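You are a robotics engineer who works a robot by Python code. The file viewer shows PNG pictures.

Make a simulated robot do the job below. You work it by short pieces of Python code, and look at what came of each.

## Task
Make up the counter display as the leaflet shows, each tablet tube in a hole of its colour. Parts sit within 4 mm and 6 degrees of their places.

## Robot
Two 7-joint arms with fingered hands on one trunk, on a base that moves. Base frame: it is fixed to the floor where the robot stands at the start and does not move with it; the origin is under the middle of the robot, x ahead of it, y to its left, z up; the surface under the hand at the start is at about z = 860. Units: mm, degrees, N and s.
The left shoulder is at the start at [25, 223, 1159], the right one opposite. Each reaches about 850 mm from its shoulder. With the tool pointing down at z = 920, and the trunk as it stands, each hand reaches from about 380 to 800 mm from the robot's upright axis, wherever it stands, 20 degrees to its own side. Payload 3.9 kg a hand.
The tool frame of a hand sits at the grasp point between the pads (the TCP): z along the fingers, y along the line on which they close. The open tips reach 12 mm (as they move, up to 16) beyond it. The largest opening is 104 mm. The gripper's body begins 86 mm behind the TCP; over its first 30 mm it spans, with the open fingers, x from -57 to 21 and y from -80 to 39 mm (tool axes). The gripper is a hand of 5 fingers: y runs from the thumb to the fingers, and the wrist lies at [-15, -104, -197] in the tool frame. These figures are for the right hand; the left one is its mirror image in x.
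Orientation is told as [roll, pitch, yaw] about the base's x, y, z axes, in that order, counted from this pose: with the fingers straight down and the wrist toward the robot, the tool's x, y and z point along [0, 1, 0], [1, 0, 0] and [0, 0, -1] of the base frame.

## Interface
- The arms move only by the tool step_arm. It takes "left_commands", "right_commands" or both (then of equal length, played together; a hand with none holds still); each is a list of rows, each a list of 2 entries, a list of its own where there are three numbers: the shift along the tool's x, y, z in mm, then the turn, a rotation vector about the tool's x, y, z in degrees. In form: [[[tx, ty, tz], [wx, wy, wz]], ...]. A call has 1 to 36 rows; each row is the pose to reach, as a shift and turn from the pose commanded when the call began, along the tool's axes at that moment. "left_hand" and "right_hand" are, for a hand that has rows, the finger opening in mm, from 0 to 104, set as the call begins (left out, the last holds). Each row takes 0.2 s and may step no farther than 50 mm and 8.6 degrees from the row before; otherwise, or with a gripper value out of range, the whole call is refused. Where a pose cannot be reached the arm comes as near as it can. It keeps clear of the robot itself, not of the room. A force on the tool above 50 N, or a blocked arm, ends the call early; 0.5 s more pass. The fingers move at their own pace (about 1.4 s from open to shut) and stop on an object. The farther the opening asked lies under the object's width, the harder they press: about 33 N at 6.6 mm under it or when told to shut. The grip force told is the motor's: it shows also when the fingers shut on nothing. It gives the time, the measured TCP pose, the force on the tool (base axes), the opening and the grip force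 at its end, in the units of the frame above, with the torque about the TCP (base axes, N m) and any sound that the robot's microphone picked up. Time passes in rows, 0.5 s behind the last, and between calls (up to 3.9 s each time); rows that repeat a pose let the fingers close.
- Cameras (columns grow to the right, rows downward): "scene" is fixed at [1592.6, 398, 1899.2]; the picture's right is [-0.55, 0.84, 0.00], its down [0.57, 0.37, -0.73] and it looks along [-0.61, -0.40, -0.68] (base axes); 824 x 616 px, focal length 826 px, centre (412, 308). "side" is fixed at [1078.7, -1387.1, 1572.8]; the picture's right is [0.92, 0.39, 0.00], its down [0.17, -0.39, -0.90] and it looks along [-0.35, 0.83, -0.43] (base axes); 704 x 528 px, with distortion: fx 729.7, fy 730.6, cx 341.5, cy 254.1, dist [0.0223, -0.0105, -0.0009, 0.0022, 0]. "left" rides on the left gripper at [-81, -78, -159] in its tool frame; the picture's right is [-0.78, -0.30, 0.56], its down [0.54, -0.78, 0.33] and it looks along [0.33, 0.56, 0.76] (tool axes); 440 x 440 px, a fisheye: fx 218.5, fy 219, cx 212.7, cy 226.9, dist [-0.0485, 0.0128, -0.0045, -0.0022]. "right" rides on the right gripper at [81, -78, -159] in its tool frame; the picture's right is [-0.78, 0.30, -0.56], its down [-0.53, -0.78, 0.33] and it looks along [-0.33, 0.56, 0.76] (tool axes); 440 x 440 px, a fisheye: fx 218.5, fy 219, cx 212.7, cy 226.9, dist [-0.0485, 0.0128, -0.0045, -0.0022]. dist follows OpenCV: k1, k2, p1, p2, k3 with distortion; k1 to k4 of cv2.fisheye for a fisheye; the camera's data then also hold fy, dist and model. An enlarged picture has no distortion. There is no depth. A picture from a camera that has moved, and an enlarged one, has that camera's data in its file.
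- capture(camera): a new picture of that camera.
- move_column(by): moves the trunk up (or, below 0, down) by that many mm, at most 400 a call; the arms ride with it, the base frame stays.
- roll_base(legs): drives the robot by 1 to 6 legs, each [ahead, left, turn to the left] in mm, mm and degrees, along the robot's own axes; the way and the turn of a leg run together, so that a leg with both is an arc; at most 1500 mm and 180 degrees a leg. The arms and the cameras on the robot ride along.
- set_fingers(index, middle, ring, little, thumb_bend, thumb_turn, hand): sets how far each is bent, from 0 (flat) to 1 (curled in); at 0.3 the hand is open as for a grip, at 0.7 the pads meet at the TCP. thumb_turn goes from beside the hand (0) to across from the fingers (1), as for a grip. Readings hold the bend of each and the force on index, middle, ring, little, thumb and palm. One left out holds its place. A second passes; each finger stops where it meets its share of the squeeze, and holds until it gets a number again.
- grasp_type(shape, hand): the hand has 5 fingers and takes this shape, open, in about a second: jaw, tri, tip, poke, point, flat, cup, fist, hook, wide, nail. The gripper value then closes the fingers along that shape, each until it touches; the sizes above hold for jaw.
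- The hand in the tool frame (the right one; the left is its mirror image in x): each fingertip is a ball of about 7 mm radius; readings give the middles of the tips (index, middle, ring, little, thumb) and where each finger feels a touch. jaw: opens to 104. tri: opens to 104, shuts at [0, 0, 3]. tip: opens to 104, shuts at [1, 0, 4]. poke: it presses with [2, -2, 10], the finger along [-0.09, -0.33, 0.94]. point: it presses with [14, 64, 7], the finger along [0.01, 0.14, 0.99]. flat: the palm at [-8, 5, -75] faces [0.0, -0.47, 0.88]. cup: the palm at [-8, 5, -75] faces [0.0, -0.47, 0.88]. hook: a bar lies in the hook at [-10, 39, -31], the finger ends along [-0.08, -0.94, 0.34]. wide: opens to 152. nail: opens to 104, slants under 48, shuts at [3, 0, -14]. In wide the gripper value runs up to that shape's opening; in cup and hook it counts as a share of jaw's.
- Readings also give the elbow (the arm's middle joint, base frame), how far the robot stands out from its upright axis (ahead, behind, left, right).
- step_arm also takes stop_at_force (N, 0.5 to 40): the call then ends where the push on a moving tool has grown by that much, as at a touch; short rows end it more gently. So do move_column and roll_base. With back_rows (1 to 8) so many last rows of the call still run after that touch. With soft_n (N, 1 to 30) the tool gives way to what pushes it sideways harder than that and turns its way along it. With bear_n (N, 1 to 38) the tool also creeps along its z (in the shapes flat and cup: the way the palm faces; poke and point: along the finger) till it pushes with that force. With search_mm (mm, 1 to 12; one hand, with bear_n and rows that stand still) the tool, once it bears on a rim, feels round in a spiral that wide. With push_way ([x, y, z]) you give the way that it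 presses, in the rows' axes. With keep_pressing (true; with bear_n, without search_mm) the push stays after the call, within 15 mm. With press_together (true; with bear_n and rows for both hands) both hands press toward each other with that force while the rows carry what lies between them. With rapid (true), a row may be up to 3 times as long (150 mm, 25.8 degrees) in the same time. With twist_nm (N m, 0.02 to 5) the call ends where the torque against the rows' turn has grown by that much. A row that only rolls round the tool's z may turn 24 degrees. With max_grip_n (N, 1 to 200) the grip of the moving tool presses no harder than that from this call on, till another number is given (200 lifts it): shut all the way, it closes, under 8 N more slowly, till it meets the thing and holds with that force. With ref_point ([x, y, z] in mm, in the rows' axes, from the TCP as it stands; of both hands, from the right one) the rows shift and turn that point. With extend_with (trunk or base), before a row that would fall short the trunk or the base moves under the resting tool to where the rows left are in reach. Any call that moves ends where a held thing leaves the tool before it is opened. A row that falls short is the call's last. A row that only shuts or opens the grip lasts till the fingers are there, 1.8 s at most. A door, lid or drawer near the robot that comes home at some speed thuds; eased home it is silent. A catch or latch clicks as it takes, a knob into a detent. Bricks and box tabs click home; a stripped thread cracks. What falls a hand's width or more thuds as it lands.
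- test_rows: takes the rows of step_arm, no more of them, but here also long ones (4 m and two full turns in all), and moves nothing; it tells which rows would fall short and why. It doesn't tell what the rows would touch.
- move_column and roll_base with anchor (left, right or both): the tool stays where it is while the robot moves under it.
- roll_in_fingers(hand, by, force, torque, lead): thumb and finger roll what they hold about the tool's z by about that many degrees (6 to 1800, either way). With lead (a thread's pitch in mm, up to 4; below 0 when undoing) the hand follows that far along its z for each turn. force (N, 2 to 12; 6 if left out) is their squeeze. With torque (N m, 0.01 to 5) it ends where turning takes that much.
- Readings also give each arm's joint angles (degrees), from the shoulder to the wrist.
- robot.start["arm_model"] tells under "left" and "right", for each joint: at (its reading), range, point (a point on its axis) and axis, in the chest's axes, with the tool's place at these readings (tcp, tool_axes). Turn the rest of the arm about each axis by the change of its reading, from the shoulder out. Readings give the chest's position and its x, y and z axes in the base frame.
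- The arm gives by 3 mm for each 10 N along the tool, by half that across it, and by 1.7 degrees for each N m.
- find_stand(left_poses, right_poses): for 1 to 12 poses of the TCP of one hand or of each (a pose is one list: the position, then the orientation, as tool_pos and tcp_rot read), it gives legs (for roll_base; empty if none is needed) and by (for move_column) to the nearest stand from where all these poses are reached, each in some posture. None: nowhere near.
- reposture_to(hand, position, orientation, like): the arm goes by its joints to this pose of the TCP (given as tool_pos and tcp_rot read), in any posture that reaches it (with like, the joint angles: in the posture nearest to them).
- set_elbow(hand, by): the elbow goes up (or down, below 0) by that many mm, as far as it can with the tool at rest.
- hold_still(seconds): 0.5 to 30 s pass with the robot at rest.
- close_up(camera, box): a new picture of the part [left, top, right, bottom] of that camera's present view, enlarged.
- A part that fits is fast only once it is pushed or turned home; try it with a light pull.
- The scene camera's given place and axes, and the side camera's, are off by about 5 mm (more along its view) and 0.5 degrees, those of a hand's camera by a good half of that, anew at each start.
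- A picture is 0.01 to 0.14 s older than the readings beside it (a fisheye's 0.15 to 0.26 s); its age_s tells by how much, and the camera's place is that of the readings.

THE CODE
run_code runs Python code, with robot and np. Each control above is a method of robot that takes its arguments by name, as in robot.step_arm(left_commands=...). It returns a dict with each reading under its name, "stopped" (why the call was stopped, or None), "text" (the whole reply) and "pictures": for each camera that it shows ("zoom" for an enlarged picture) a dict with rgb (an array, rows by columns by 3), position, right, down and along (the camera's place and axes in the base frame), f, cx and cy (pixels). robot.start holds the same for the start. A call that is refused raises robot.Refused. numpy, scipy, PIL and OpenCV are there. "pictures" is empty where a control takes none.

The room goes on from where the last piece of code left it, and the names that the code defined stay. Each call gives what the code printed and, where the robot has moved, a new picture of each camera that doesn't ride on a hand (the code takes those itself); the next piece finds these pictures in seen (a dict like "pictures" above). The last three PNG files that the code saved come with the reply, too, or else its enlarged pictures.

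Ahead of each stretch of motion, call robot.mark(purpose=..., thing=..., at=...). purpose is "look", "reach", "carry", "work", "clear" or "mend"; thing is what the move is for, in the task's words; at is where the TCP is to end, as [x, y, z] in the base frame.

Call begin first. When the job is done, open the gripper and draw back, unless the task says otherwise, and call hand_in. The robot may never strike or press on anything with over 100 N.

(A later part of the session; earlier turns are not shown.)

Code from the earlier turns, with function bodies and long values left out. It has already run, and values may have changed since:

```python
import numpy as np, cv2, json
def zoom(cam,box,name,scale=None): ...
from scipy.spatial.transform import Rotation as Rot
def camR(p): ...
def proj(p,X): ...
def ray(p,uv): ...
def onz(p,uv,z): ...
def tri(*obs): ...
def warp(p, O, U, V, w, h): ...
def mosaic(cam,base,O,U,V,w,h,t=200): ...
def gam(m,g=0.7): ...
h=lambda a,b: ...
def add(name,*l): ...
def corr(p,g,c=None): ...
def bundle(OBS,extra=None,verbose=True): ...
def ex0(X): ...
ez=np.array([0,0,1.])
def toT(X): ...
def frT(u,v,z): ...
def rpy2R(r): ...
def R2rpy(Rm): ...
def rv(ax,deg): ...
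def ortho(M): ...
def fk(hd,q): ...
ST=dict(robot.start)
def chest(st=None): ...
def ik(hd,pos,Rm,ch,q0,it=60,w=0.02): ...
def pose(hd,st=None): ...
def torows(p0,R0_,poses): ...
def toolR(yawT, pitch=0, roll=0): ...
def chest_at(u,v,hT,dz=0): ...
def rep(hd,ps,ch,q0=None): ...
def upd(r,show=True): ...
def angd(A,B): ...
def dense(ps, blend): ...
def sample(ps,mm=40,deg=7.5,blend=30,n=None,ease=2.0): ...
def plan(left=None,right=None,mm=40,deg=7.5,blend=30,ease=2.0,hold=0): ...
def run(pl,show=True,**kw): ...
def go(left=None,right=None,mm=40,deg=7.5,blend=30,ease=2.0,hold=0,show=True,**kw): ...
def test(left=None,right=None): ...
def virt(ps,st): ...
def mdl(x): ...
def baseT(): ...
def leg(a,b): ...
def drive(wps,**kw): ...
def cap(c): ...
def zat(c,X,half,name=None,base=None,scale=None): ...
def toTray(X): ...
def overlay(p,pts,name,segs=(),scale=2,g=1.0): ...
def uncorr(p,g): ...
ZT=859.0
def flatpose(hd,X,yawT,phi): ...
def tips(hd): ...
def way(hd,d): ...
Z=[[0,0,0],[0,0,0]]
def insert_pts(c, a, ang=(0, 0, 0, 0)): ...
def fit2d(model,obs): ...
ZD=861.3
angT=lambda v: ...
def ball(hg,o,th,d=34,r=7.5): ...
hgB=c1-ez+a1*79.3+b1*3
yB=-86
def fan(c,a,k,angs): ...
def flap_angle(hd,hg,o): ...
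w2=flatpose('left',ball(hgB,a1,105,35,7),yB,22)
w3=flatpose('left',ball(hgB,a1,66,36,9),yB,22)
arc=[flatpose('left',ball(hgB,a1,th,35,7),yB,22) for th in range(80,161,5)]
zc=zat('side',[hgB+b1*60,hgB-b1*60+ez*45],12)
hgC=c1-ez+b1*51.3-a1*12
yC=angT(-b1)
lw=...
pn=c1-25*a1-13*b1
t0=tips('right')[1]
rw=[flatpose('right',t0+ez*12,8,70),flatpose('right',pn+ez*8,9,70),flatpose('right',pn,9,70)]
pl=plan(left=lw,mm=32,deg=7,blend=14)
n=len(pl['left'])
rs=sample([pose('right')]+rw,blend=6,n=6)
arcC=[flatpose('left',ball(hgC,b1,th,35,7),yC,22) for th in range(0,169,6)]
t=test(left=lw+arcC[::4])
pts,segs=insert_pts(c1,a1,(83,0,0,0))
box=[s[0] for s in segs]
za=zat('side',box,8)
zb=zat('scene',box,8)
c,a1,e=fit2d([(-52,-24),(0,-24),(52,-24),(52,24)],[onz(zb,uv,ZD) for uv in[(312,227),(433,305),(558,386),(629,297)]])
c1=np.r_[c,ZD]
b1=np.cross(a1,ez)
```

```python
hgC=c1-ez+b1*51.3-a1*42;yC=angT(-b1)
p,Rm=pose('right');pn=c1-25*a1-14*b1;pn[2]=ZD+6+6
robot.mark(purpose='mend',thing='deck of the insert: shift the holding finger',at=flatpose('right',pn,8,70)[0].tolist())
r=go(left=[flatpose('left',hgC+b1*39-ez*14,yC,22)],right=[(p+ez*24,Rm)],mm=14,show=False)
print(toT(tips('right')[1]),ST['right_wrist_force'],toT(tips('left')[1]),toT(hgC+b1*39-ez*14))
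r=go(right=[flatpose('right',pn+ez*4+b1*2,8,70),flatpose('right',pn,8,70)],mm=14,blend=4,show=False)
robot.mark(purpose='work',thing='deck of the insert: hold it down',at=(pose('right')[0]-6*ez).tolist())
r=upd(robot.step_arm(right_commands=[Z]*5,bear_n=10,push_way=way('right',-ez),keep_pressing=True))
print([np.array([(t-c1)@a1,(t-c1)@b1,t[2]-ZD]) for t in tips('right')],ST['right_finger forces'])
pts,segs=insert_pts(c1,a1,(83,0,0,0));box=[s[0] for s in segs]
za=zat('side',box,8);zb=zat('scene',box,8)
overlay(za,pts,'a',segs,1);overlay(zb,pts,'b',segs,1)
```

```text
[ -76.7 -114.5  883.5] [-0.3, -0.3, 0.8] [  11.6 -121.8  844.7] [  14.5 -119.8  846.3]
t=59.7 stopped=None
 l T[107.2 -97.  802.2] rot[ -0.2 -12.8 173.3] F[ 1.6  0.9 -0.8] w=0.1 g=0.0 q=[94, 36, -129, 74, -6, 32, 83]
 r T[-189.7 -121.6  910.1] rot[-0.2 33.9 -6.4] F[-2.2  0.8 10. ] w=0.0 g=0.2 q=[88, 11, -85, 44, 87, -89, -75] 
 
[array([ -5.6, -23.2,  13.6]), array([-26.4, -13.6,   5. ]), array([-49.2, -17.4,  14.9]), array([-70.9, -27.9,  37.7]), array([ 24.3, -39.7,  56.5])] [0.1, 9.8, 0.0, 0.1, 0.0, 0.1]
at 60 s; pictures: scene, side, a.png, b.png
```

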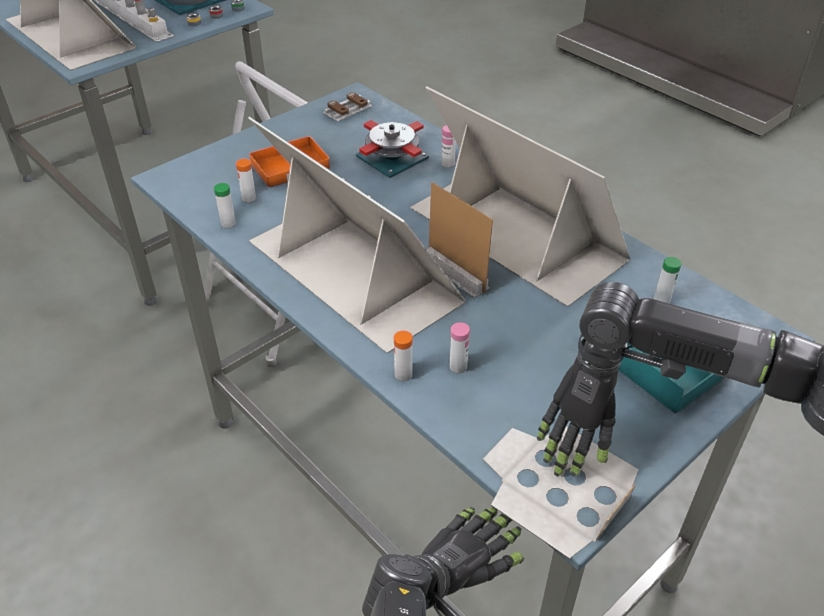

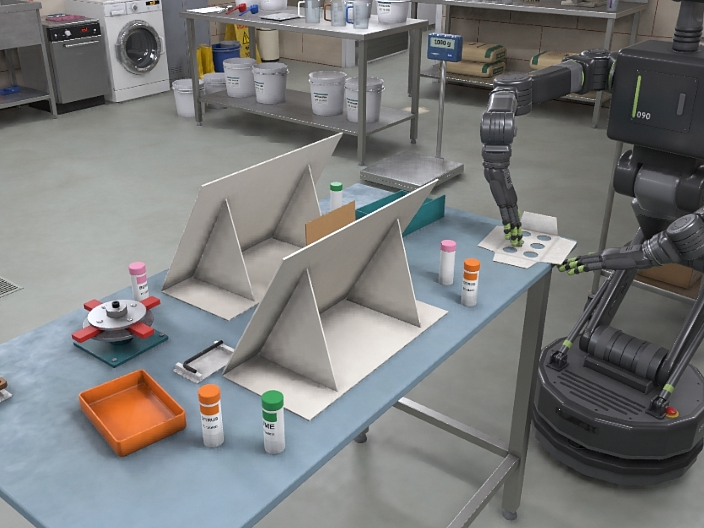

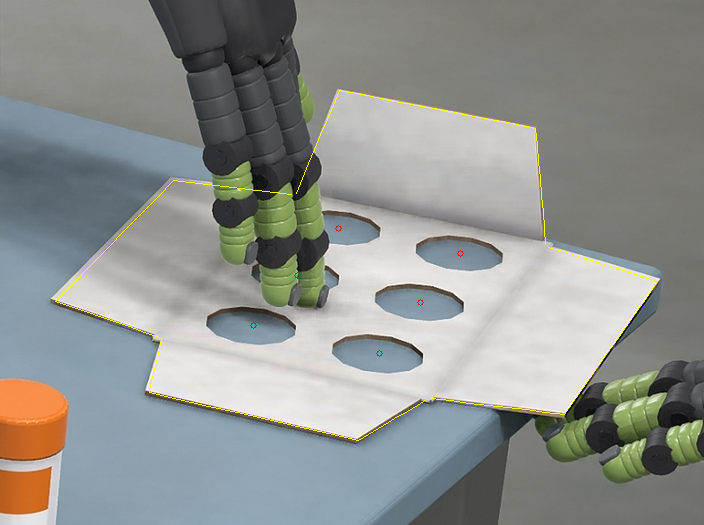

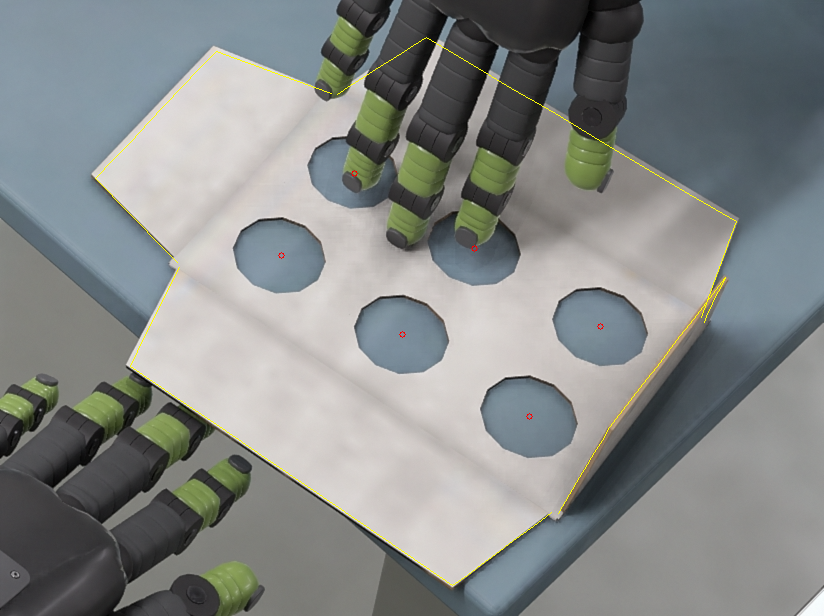

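```python
def fold(hg,o,yaw,thmax=168,shift=np.zeros(3),d0=38,guard=6):
    ths=list(np.arange(0,thmax,6))+[thmax]
    arc=[flatpose('left',ball(hg+shift*min(1,th/60),o,th,np.interp(th,[0,20,50],[d0,d0,35]),7),yaw,22) for th in ths]
    robot.mark(purpose='work',thing='leg of the insert: bend it past square',at=arc[-1][0].tolist())
    r=go(left=arc,mm=5,blend=3,ease=1,hold=2,stop_at_force=guard)
    print(flap_angle('left',hg,o),ST['left_finger forces'],ST['left_fingertips'][1],ST.get('left_mean force'),ST['right_finger forces'])
    return r
r=fold(hgC,b1,yC,168,a1*12)
pts,segs=insert_pts(c1,a1,(83,168,0,0));box=[s[0] for s in segs]
za=zat('side',box,2);zb=zat('scene',box,4)
overlay(za,pts,'a',segs+fan(c1,a1,1,[150,160]),1);overlay(zb,pts,'b',segs,1)
```

```text
t=65.5 stopped=None
 l T[ 41.3 -93.1 832.2] rot[  0.2 -13.6 172.7] F[0.5 0.7 1.8] w=0.1 g=0.0 q=[97, 29, -129, 76, -5, 26, 89]
 r T[-188.9 -121.2  909.2] rot[-0.2 33.6 -6.3] F[-3.   1.2  8.6] w=0.0 g=0.1 q=[88, 11, -85, 44, 87, -89, -75] 
 
(np.float64(162.7839359120183), np.float64(33.605274135227674)) [0.1, 2.1, 0.1, 0.0, 0.1, 0.1] [11.0, 106.2, -19.7] [1.21, -0.21, 1.59] [0.1, 8.8, 0.0, 0.0, 0.0, 0.0]
at 65 s; pictures: scene, side, a.png, b.png
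```

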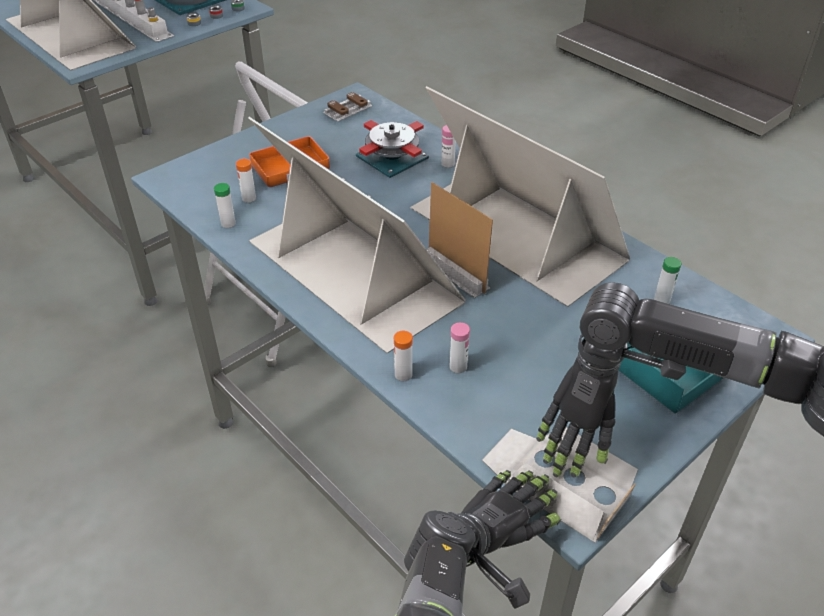

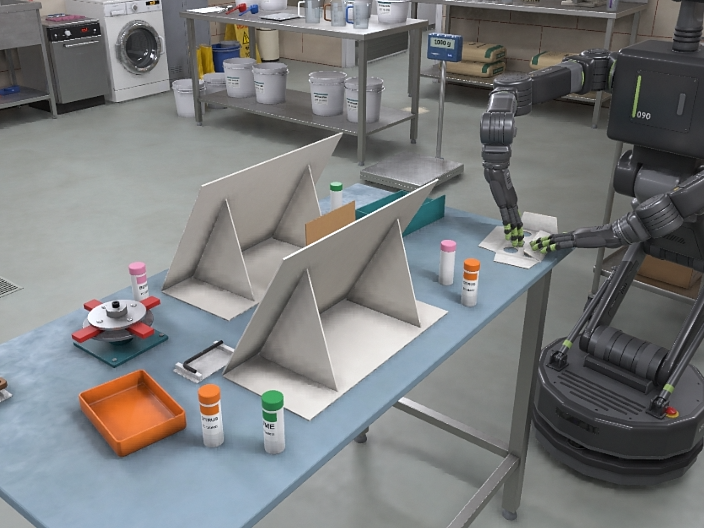

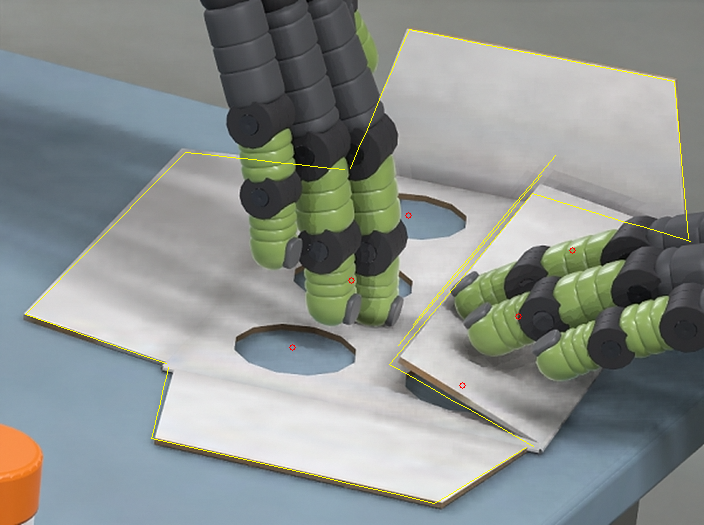

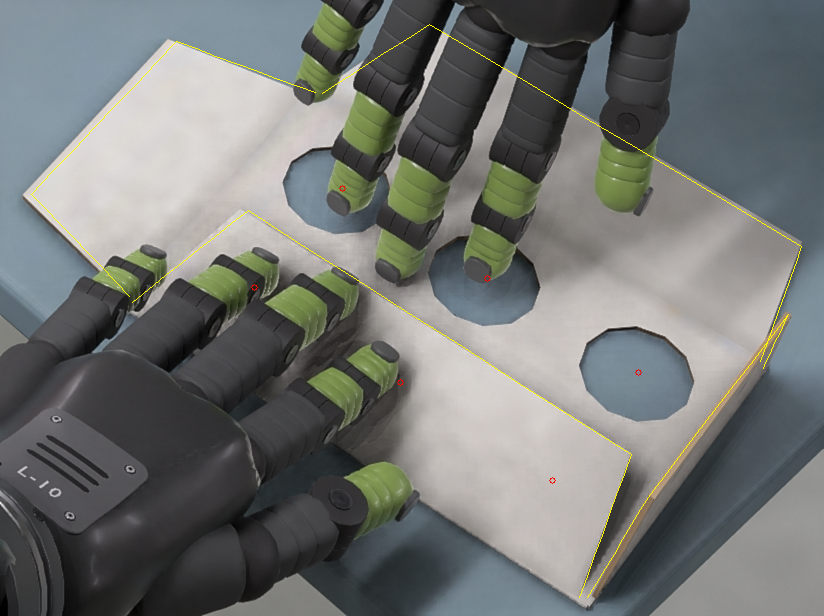

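```python
hg=hgC+a1*12
def unfold(hg,o,yaw,extra):
    w=[flatpose('left',ball(hg,o,th,35,7),yaw,22) for th in(150,125,100,75)]+extra
    robot.mark(purpose='clear',thing='leg of the insert',at=w[-1][0].tolist())
    return go(left=w,mm=22,blend=8)
r=unfold(hg,b1,yC,[flatpose('left',frT(92,-92,872),-177,22)])
pts,segs=insert_pts(c1,a1,(83,85,0,0));box=[s[0] for s in segs]
za=zat('side',box,2);zb=zat('scene',box,4)
overlay(za,pts,'a',segs+fan(c1,a1,1,[75,95]),1);overlay(zb,pts,'b',segs,1)
```

```text
t=68.0 stopped=None
 l T[188.3 -78.3 829.2] rot[  0.  -12.8 168.8] F[ 0.6 -0.6 -0.2] w=0.1 g=0.0 q=[96, 48, -127, 78, -14, 42, 82]
 r T[-188.6 -119.9  908.3] rot[-0.3 33.2 -6.4] F[-1.3  0.8 10.7] w=0.0 g=0.1 q=[88, 11, -85, 43, 87, -88, -75]
at 68 s; pictures: scene, side, a.png, b.png
```

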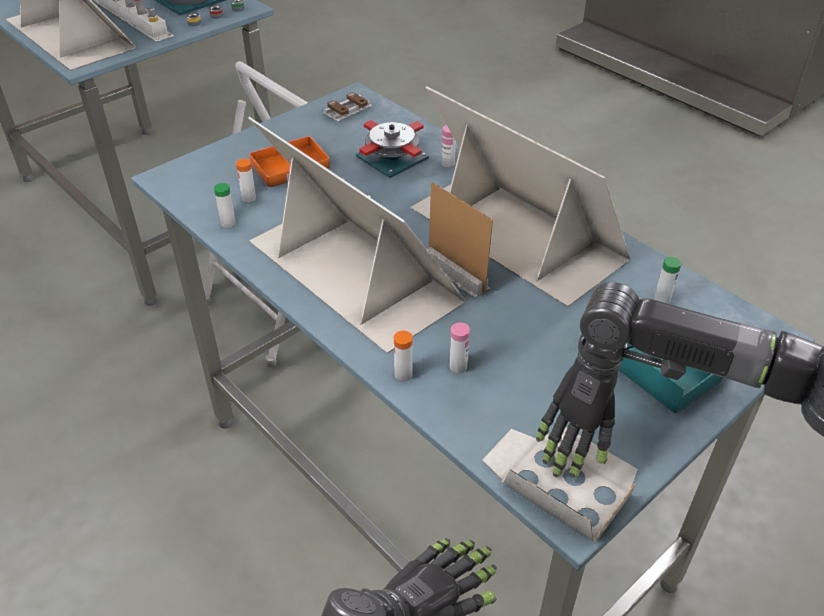

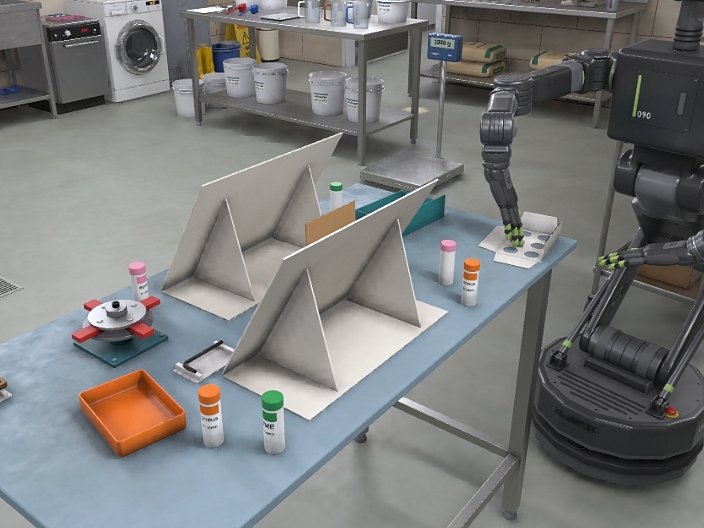

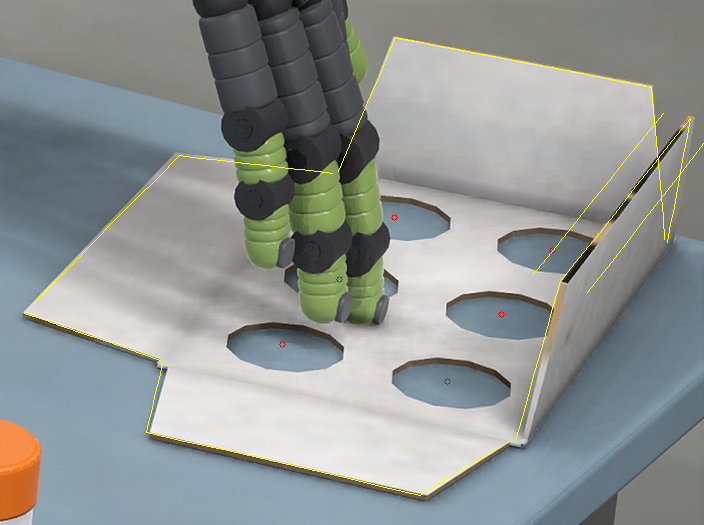

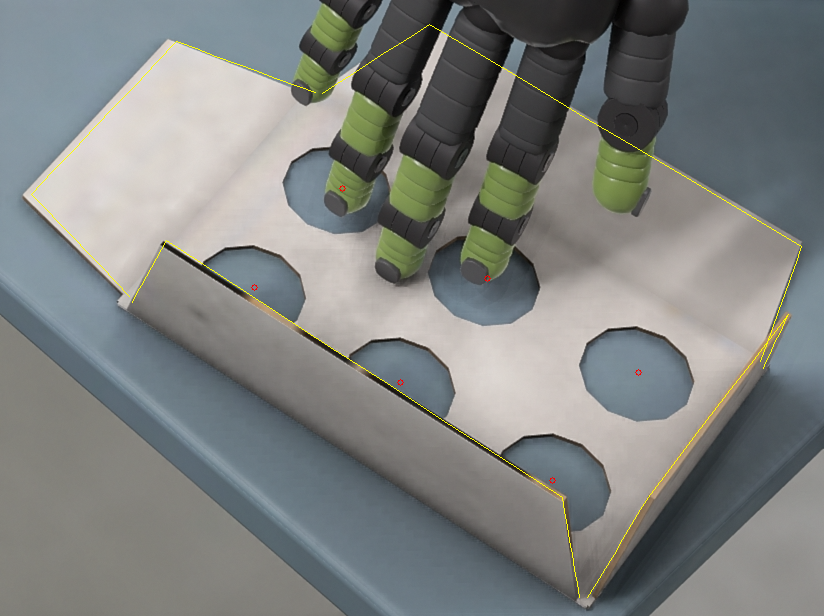

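```python
y0=angT(b1);gC=c1-ez+b1*(51.3+31*np.cos(np.radians(85)))+ez*31+a1*4
Rg=toolR(y0)
up=[flatpose('right',tips('right')[1]+ez*62,8,68),(gC+ez*42,Rg)]
c2=frT(-63,-85,ZD);dy=-(y0+180)+1
rot=[]
for t in np.linspace(0,1,27)[1:]:
    M=rv(ez,dy*t);rot.append((c1+(c2-c1)*t+M@(gC-c1),M@Rg))
t=test(right=up+[(gC,Rg)]+rot)
```

```text
right hand would fall short: row 28, 29 (row 28: joint 7 at its end (1 is at the shoulder); short by 1.0 mm and 71.0 degrees; another posture of the arm reaches the last pose; with extend_with the robot looks for a place from which the rows are in reach)
right fingertips at the last pose, as now bent (base frame): [[739.0, 224.0, 909.0], [733.0, 249.0, 909.0], [746.0, 269.0, 912.0], [773.0, 285.0, 925.0], [770.0, 188.0, 934.0]]
at 68 s; pictures: scene, side
```

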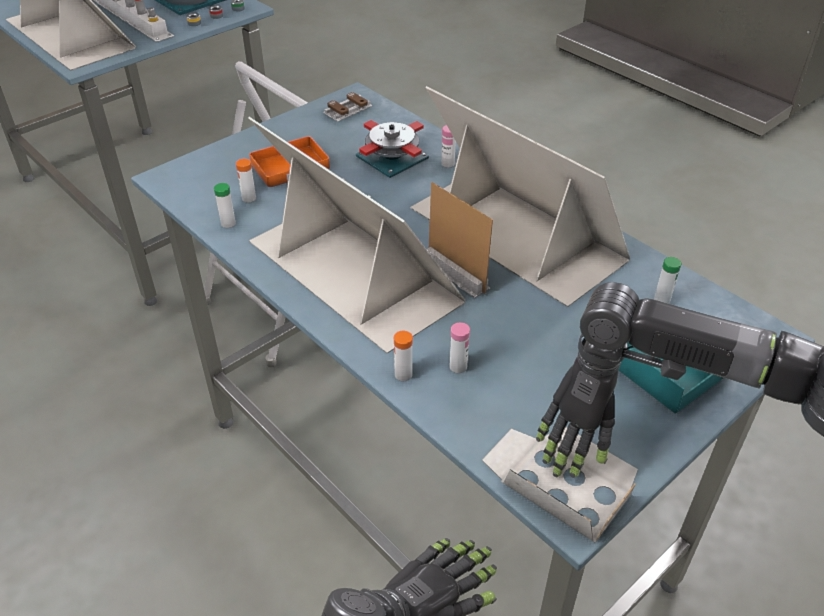

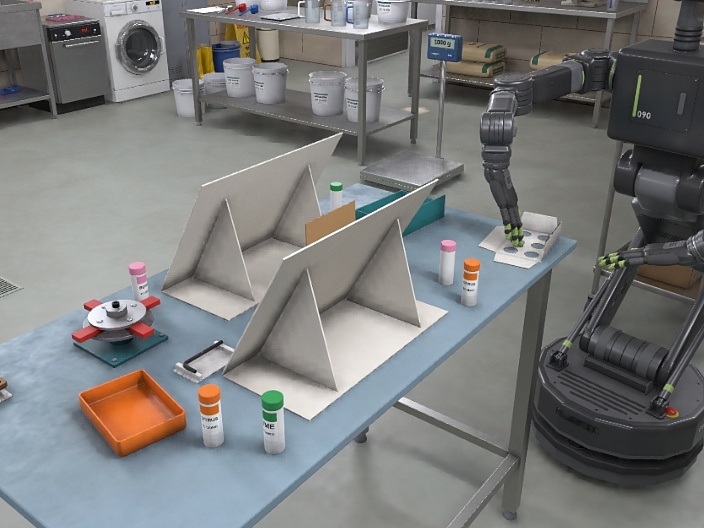

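```python
def torows(p0,R0_,poses):
    out=[];prev=np.zeros(3)
    for p,Rm in poses:
        w=np.degrees(Rot.from_matrix(R0_.T@Rm).as_rotvec());n=np.linalg.norm(w)
        if n>90:
            w2=w*(n-360)/n
            if np.linalg.norm(w2-prev)<np.linalg.norm(w-prev): w=w2
        prev=w;out.append([(R0_.T@(p-p0)).round(2).tolist(),w.round(3).tolist()])
    return out
t=test(right=up+[(gC,Rg)]+rot)
```

```text
every row is in reach
right fingertips at the last pose, as now bent (base frame): [[739.0, 224.0, 909.0], [733.0, 249.0, 909.0], [746.0, 269.0, 912.0], [773.0, 285.0, 925.0], [770.0, 188.0, 934.0]]
at 68 s; pictures: scene, side
```

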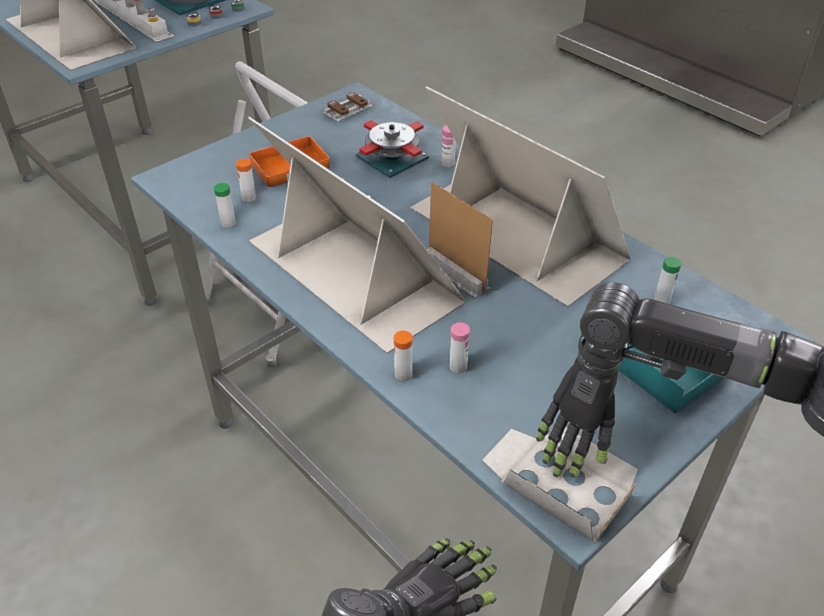

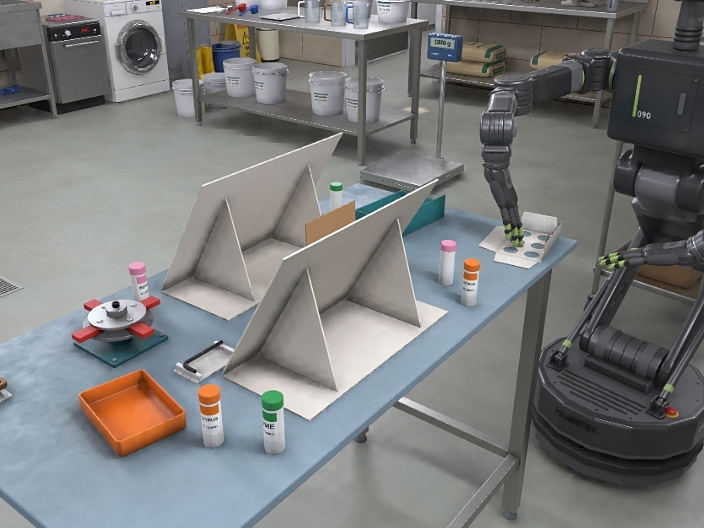

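```python
robot.mark(purpose='reach',thing='long leg of the insert',at=gC.tolist())
r=go(right=[flatpose('right',tips('right')[1]+ez*68,8,68),(gC+ez*50,Rg)],mm=35,blend=18)
upd(robot.grasp_type(shape='tri',hand='right'),False);print(ST['right_fingertips'])
r=go(right=[(gC+ez*22,Rg),(gC,Rg)],mm=12,right_hand=36)
print(ST['right_fingertips'],toT(gC))
za=zat('side',[gC+a1*90+ez*80,gC-a1*90-ez*40-b1*100],2,'a');zb=zat('scene',[gC+a1*90+ez*80,gC-a1*90-ez*40-b1*100,gC+a1*90-ez*40],4,'b')
```

```text
t=70.0 stopped=None
 l T[188.9 -78.4 829.2] rot[  0.2 -12.4 168.1] F[ 0.3 -0.2  0.5] w=0.1 g=0.1 q=[98, 48, -128, 79, -15, 42, 83]
 r T[-27.4 -80.6 932.3] rot[ 0.6  1.8 -7.4] F[-0.1  0.  -0.1] w=0.0 g=0.0 q=[82, 11, -70, 55, 103, -83, -65] 
 
[[9.6, 59.3, 2.1], [-9.2, 60.9, 4.0], [-24.9, -6.9, -51.9], [-36.9, -7.5, -57.3], [8.4, -52.6, 4.6]]
t=72.6 stopped=None
 l T[188.8 -78.3 829.1] rot[  0.2 -12.4 168.1] F[0.2 0.3 0.1] w=0.1 g=0.0 q=[98, 48, -128, 79, -15, 42, 83]
 r T[-27.7 -79.  889.9] rot[-0.2 -0.1 -6.8] F[-0.2 -0.3 -0.3] w=36.0 g=0.1 q=[77, 11, -70, 55, 102, -80, -69] 
 
[[8.2, 23.1, 4.1], [-9.3, 24.0, 3.0], [-25.0, -6.4, -55.7], [-35.8, -8.0, -61.9], [0.2, -24.4, 2.1]] [-27.6 -79.  891.3]
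at 73 s; pictures: scene, side, a.png, b.png
```

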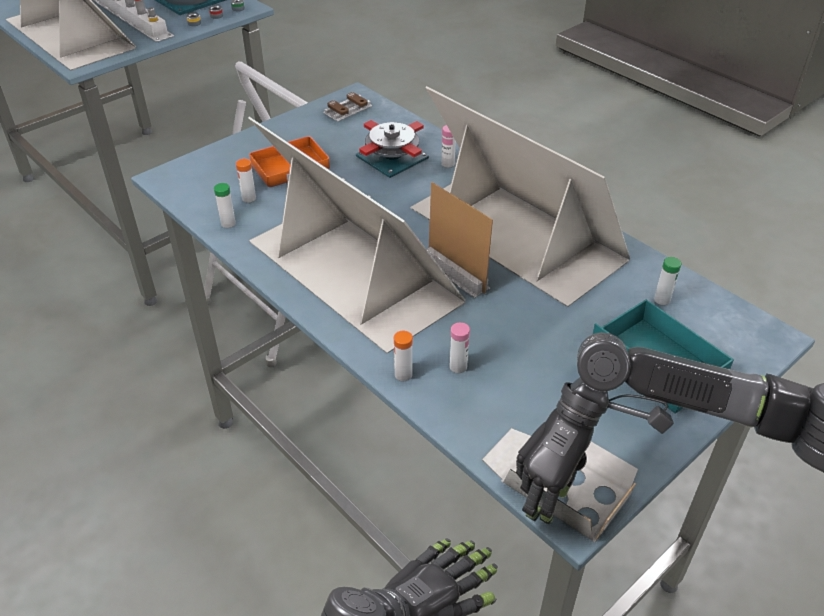

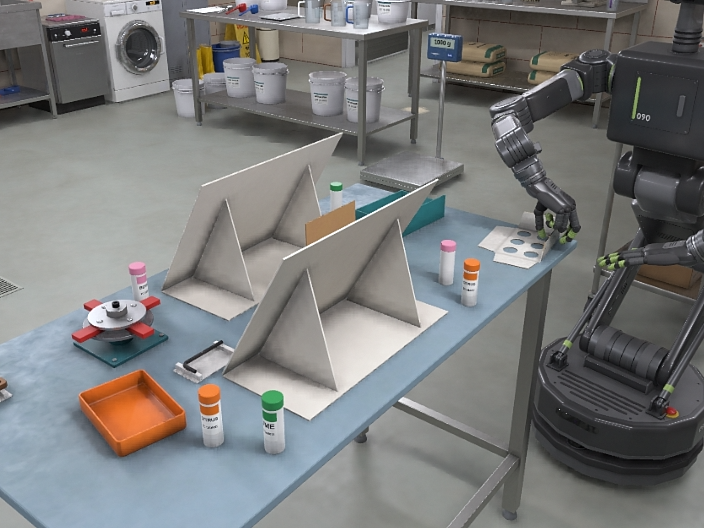

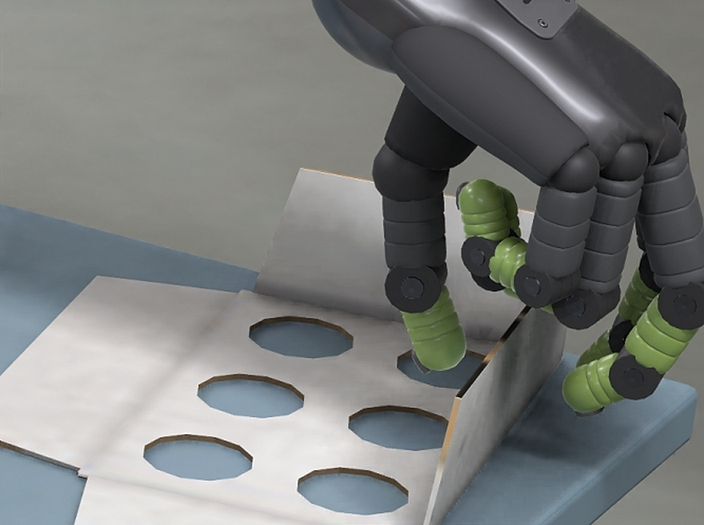

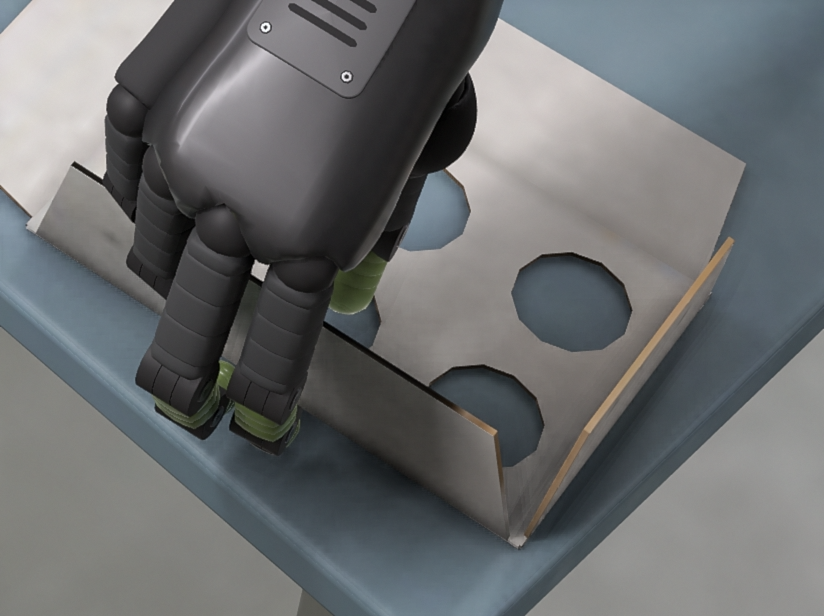

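```python
r=run({'right':[(gC+ez*1,Rg)]*4},right_hand=0,max_grip_n=10)
print(ST['right_fingertips'],ST['right_finger forces'])
za=zat('side',[gC+a1*90+ez*80,gC-a1*90-ez*40-b1*100],2,'a');zb=zat('scene',[gC+a1*90+ez*80,gC-a1*90-ez*40-b1*100,gC+a1*90-ez*40],4,'b')
```

```text
t=73.9 stopped=None
 l T[188.8 -78.3 829.1] rot[  0.2 -12.4 168.1] F[-1.2  0.   0.4] w=0.1 g=0.0 q=[98, 48, -128, 79, -15, 42, 83]
 r T[-27.1 -78.  893.1] rot[-0.2 -0.1 -6.8] F[-0.3 -0.7  0.2] w=0.0 g=1.6 q=[78, 11, -70, 55, 102, -80, -68] 
 
[[10.1, 6.2, 4.9], [-8.5, 8.5, 3.5], [-25.0, -6.7, -55.1], [-36.9, -7.7, -61.1], [-0.2, -9.8, 3.9]] [1.5, 0.0, 0.0, 0.0, 1.5, 0.0]
at 74 s; pictures: scene, side, a.png, b.png
```

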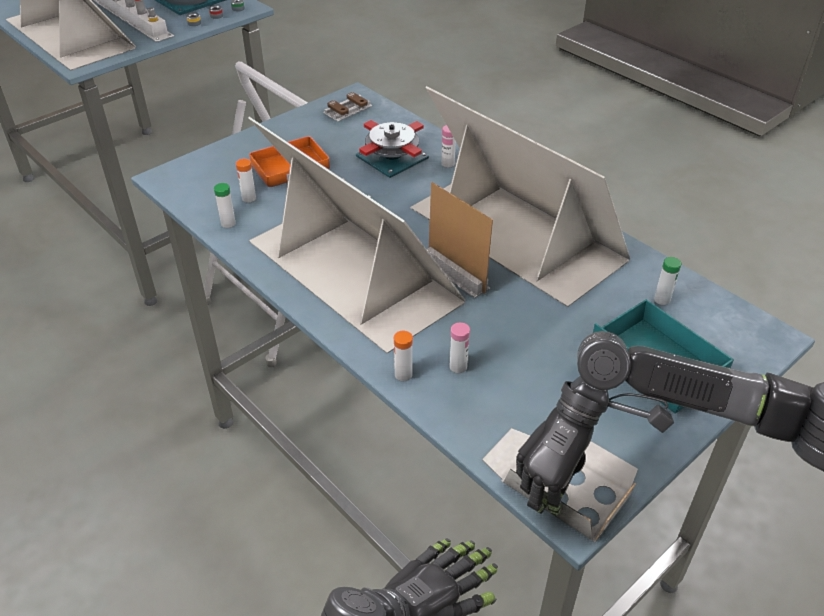

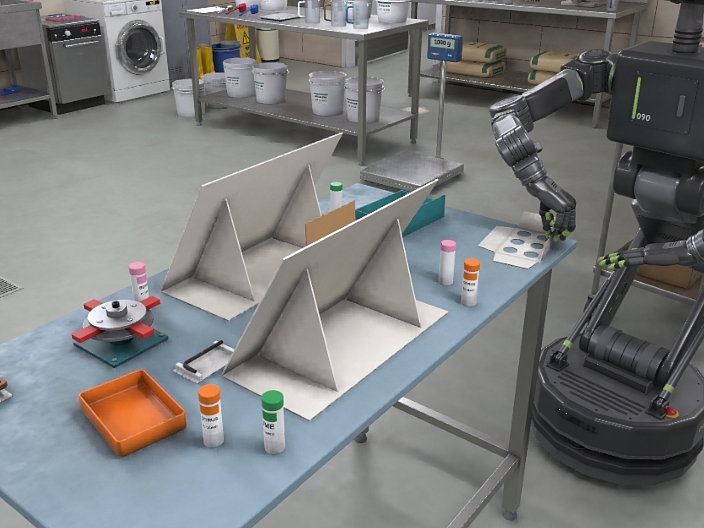

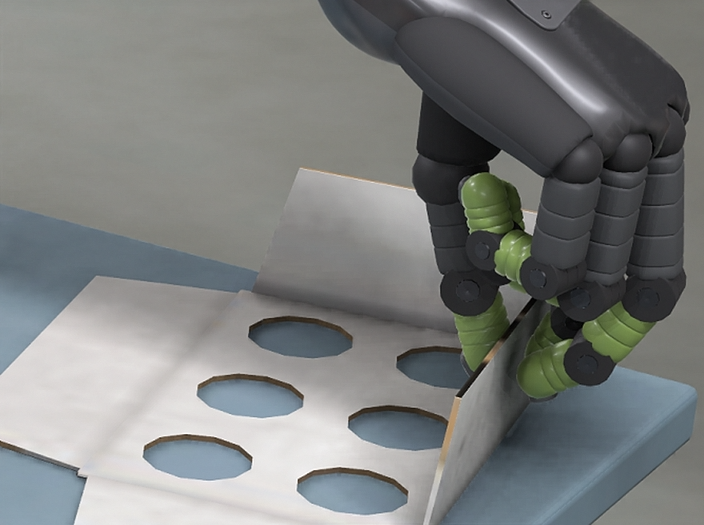

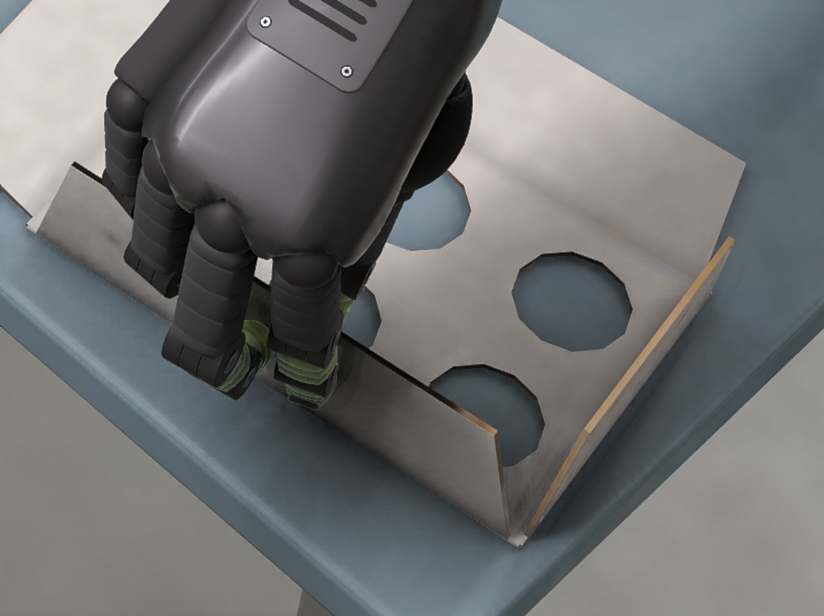

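```python
p,Rm=pose('right');rot=[]
for t in np.linspace(0,1,27)[1:]:
    M=rv(ez,dy*t);rot.append((c1+(c2-c1)*t+M@(p-c1),M@Rm))
robot.mark(purpose='work',thing='insert: turn its flat legs to the table edge',at=rot[-1][0].tolist())
r=go(right=rot,mm=30,deg=7.5,blend=0,ease=3)
print(ST['right_fingertips'],ST['right_finger forces'])
a2=-rv(ez,dy)@a1;b2=np.cross(a2,ez)
pts,segs=insert_pts(c2,a2,(0,0,83,85));box=[s[0] for s in segs]
za=zat('side',box,2);zb=zat('scene',box,4)
overlay(za,pts,'a',segs,1);overlay(zb,pts,'b',segs,1)
```

```text
t=80.1 stopped=None
 l T[188.8 -78.6 829.3] rot[  0.3 -12.4 168.1] F[-0.6 -1.  -0.4] w=0.1 g=0.1 q=[97, 48, -128, 78, -15, 42, 83]
 r T[-117.   -91.   894.2] rot[ -0.2  -0.1 166.4] F[0.6 0.  0.7] w=0.0 g=10.2 q=[83, 3, -85, 59, 52, -114, 130] 
 
[[10.1, 4.1, 5.5], [-8.2, 7.1, 2.8], [-25.6, -3.4, -64.5], [-36.6, -6.0, -71.1], [-0.3, -6.8, 3.0]] [5.5, 4.0, 0.1, 0.0, 9.8, 0.1]
at 80 s; pictures: scene, side, a.png, b.png
```

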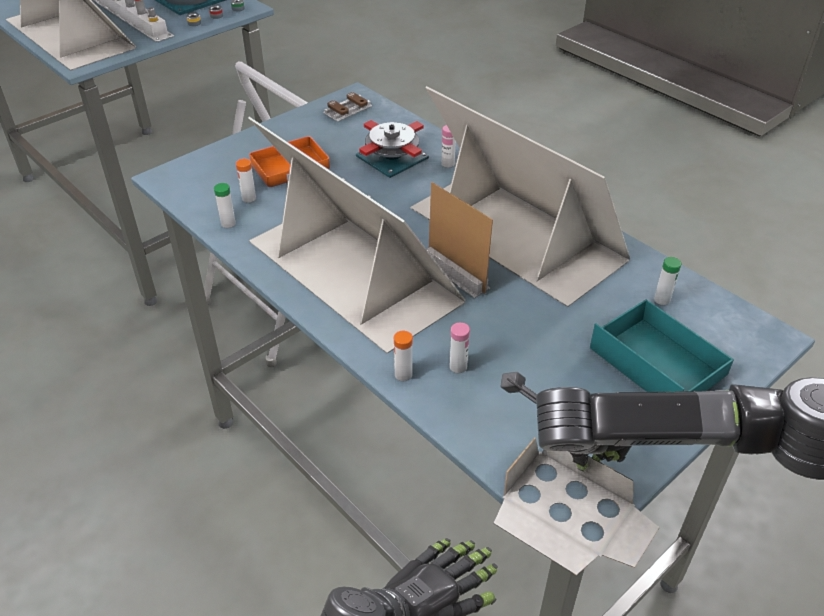

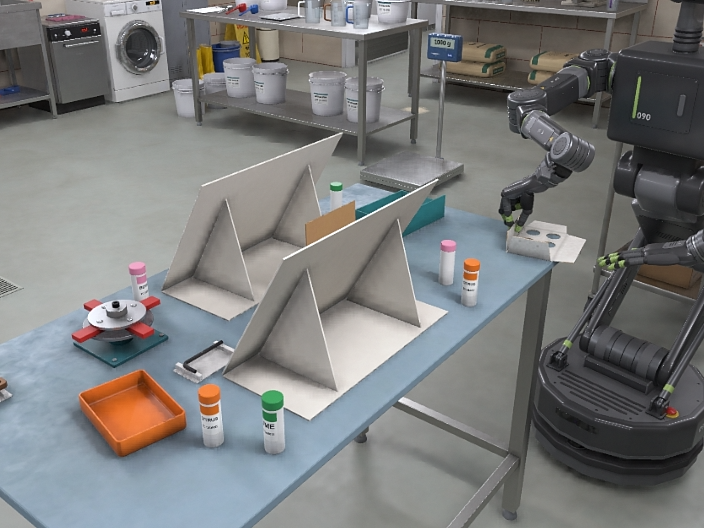

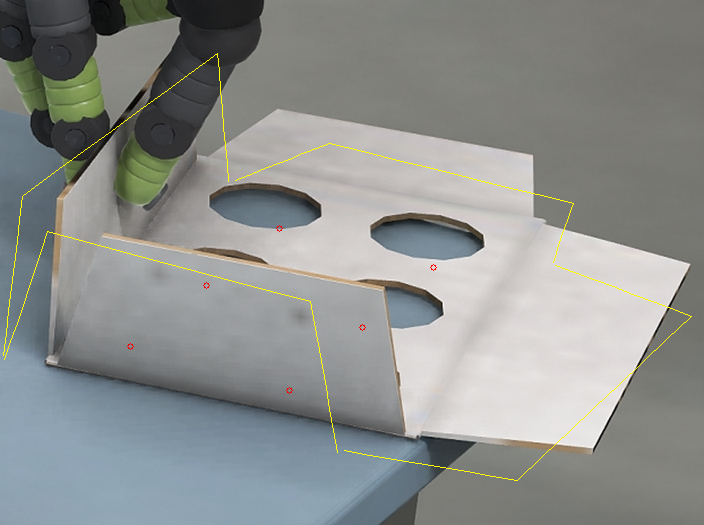

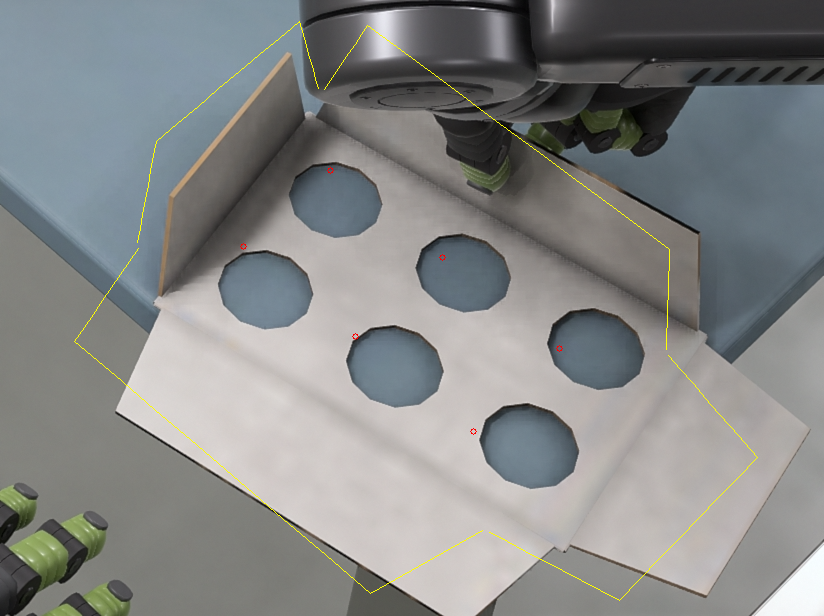

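```python
c,a2,e=fit2d([(-52,-24),(0,-24),(52,-24),(-52,24),(0,24),(52,24)],[onz(zb,uv,ZD) for uv in[(265,289),(394,366),(529,446),(335,200),(463,273),(596,349)]])
c2=np.r_[c,ZD];b2=np.cross(a2,ez);print(toT(c2),angT(a2),e)
p,Rm=pose('right')
robot.mark(purpose='clear',thing='long leg of the insert',at=(p+ez*50).tolist())
r=run({'right':[(p,Rm)]*3},right_hand=30,show=False)
pn=c2-21*a2-11*b2;pn[2]=ZD+6+6;y2=angT(b2)
hov=flatpose('right',pn+ez*52,y2,70)
w=[(p+ez*48,Rm)]
for t in(.25,.5,.75): w.append((p+ez*55+(hov[0]-p-ez*55)*t,toolR(-179+(y2+179)*t,-35*t)))
w.append(hov)
pl=plan(right=w,mm=30,deg=14,blend=20)
t=test(**pl)
if 'every row is in reach' in t:
    robot.mark(purpose='reach',thing='deck of the insert',at=flatpose('right',pn,y2,70)[0].tolist())
    r=run(pl,rapid=True)
    upd(robot.grasp_type(shape='flat',hand='right'),False)
pts,segs=insert_pts(c2,a2,(0,0,83,85));box=[s[0] for s in segs]
za=zat('side',box,2);zb=zat('scene',box,4)
overlay(za,pts,'a',segs,1);overlay(zb,pts,'b',segs,1)
```

```text
[-63.5 -71.7 861.3] 100.55593445541146 [0.5 0.3 0.2 0.2 0.2 0.6]
every row is in reach
right fingertips at the last pose, as now bent (base frame): [[797.0, 222.0, 954.0], [796.0, 205.0, 954.0], [804.0, 188.0, 1019.0], [807.0, 176.0, 1025.0], [760.0, 216.0, 980.0]]
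t=85.9 stopped=None
 l T[188.8 -78.5 829. ] rot[  0.2 -12.4 168.2] F[-0.3 -0.3 -1. ] w=0.1 g=0.1 q=[96, 48, -128, 78, -14, 42, 82]
 r T[-168.8 -104.1  968.9] rot[ 0.1 35.2 -4.2] F[-0.5  0.3  0. ] w=31.5 g=0.0 q=[95, 13, -88, 53, 92, -92, -69]
at 87 s; pictures: scene, side, a.png, b.png
```

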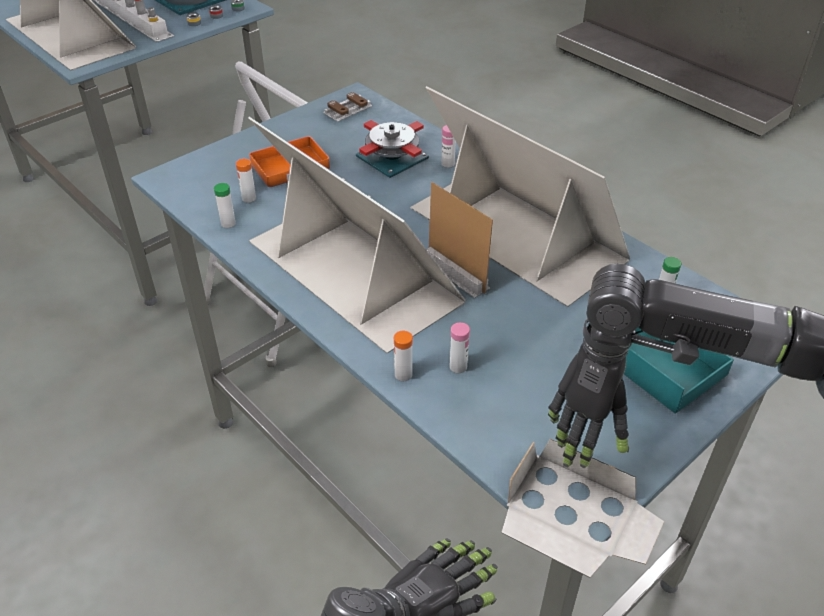

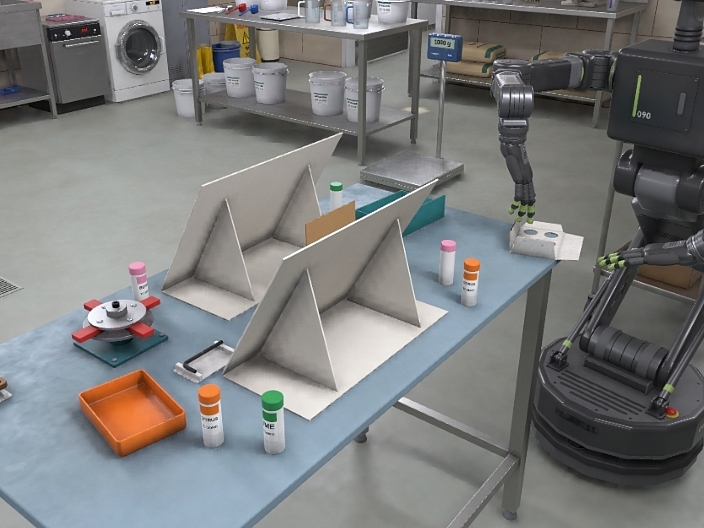

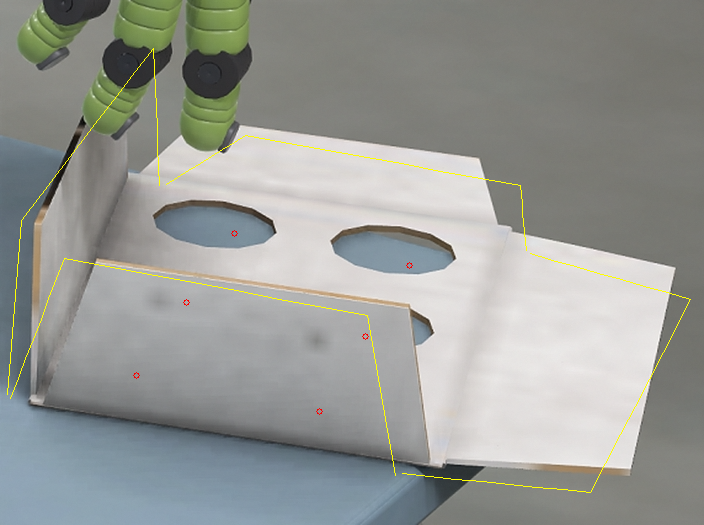

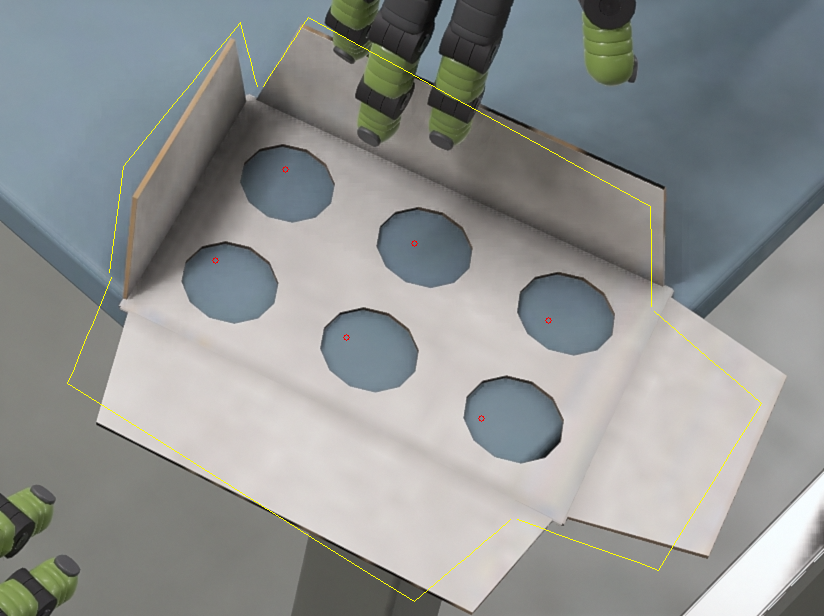

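```python
c,a2,e=fit2d([(-52,-24),(0,-24),(52,-24),(-52,24),(0,24),(52,24)],[onz(zb,uv,ZD) for uv in[(230,282),(369,349),(513,419),(288,183),(424,247),(566,313)]])
c2=np.r_[c,ZD];b2=np.cross(a2,ez);print(toT(c2),angT(a2),e)
y2=angT(b2);yA=angT(-b2)
hgA=c2-ez+b2*51.3-a2*21;hgD=c2-ez+a2*79.3-b2*6
print(toT(hgA),toT(hgA+b2*36),toT(hgD),toT(hgD+a2*36))
lwA=[flatpose('left',hgA+b2*64-ez*12,yA-3,22),flatpose('left',hgA+b2*36-ez*14,yA-3,22)]
arcA=[flatpose('left',ball(hgA,b2,th,35,7),yA-3,22) for th in(0,45,90,130,170,130,80)]
yD=-86
lwD=[flatpose('left',frT(45,-50,893),-160,22),flatpose('left',frT(25,62,885),-120,22),flatpose('left',hgD+a2*64+b2*8-ez*8,yD-4,22),flatpose('left',hgD+a2*36-ez*14,yD,22)]
arcD=[flatpose('left',ball(hgD,a2,th,35,7),yD,22) for th in(0,45,90,130,170,130,80)]
t=test(left=lwA+arcA+lwD+arcD)
```

```text
[-65.3 -65.7 861.3] 106.55735113402567 [0.3 0.1 0.3 0.2 0.1 0.4]
[-10.2 -71.2 860.3] [ 24.4 -61.  860.3] [-93.7   8.6 860.3] [-103.9   43.1  860.3]
left hand would fall short: row 11 (row 11: joint 4 at its end (1 is at the shoulder); short by 19.0 mm and 4.0 degrees; another posture of the arm reaches the last pose; with extend_with the robot looks for a place from which the rows are in reach)
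left fingertips at the last pose, as now bent (base frame): [[862.0, 332.0, 891.0], [881.0, 316.0, 892.0], [904.0, 320.0, 896.0], [931.0, 340.0, 903.0], [842.0, 379.0, 909.0]]
at 87 s; pictures: scene, side
```

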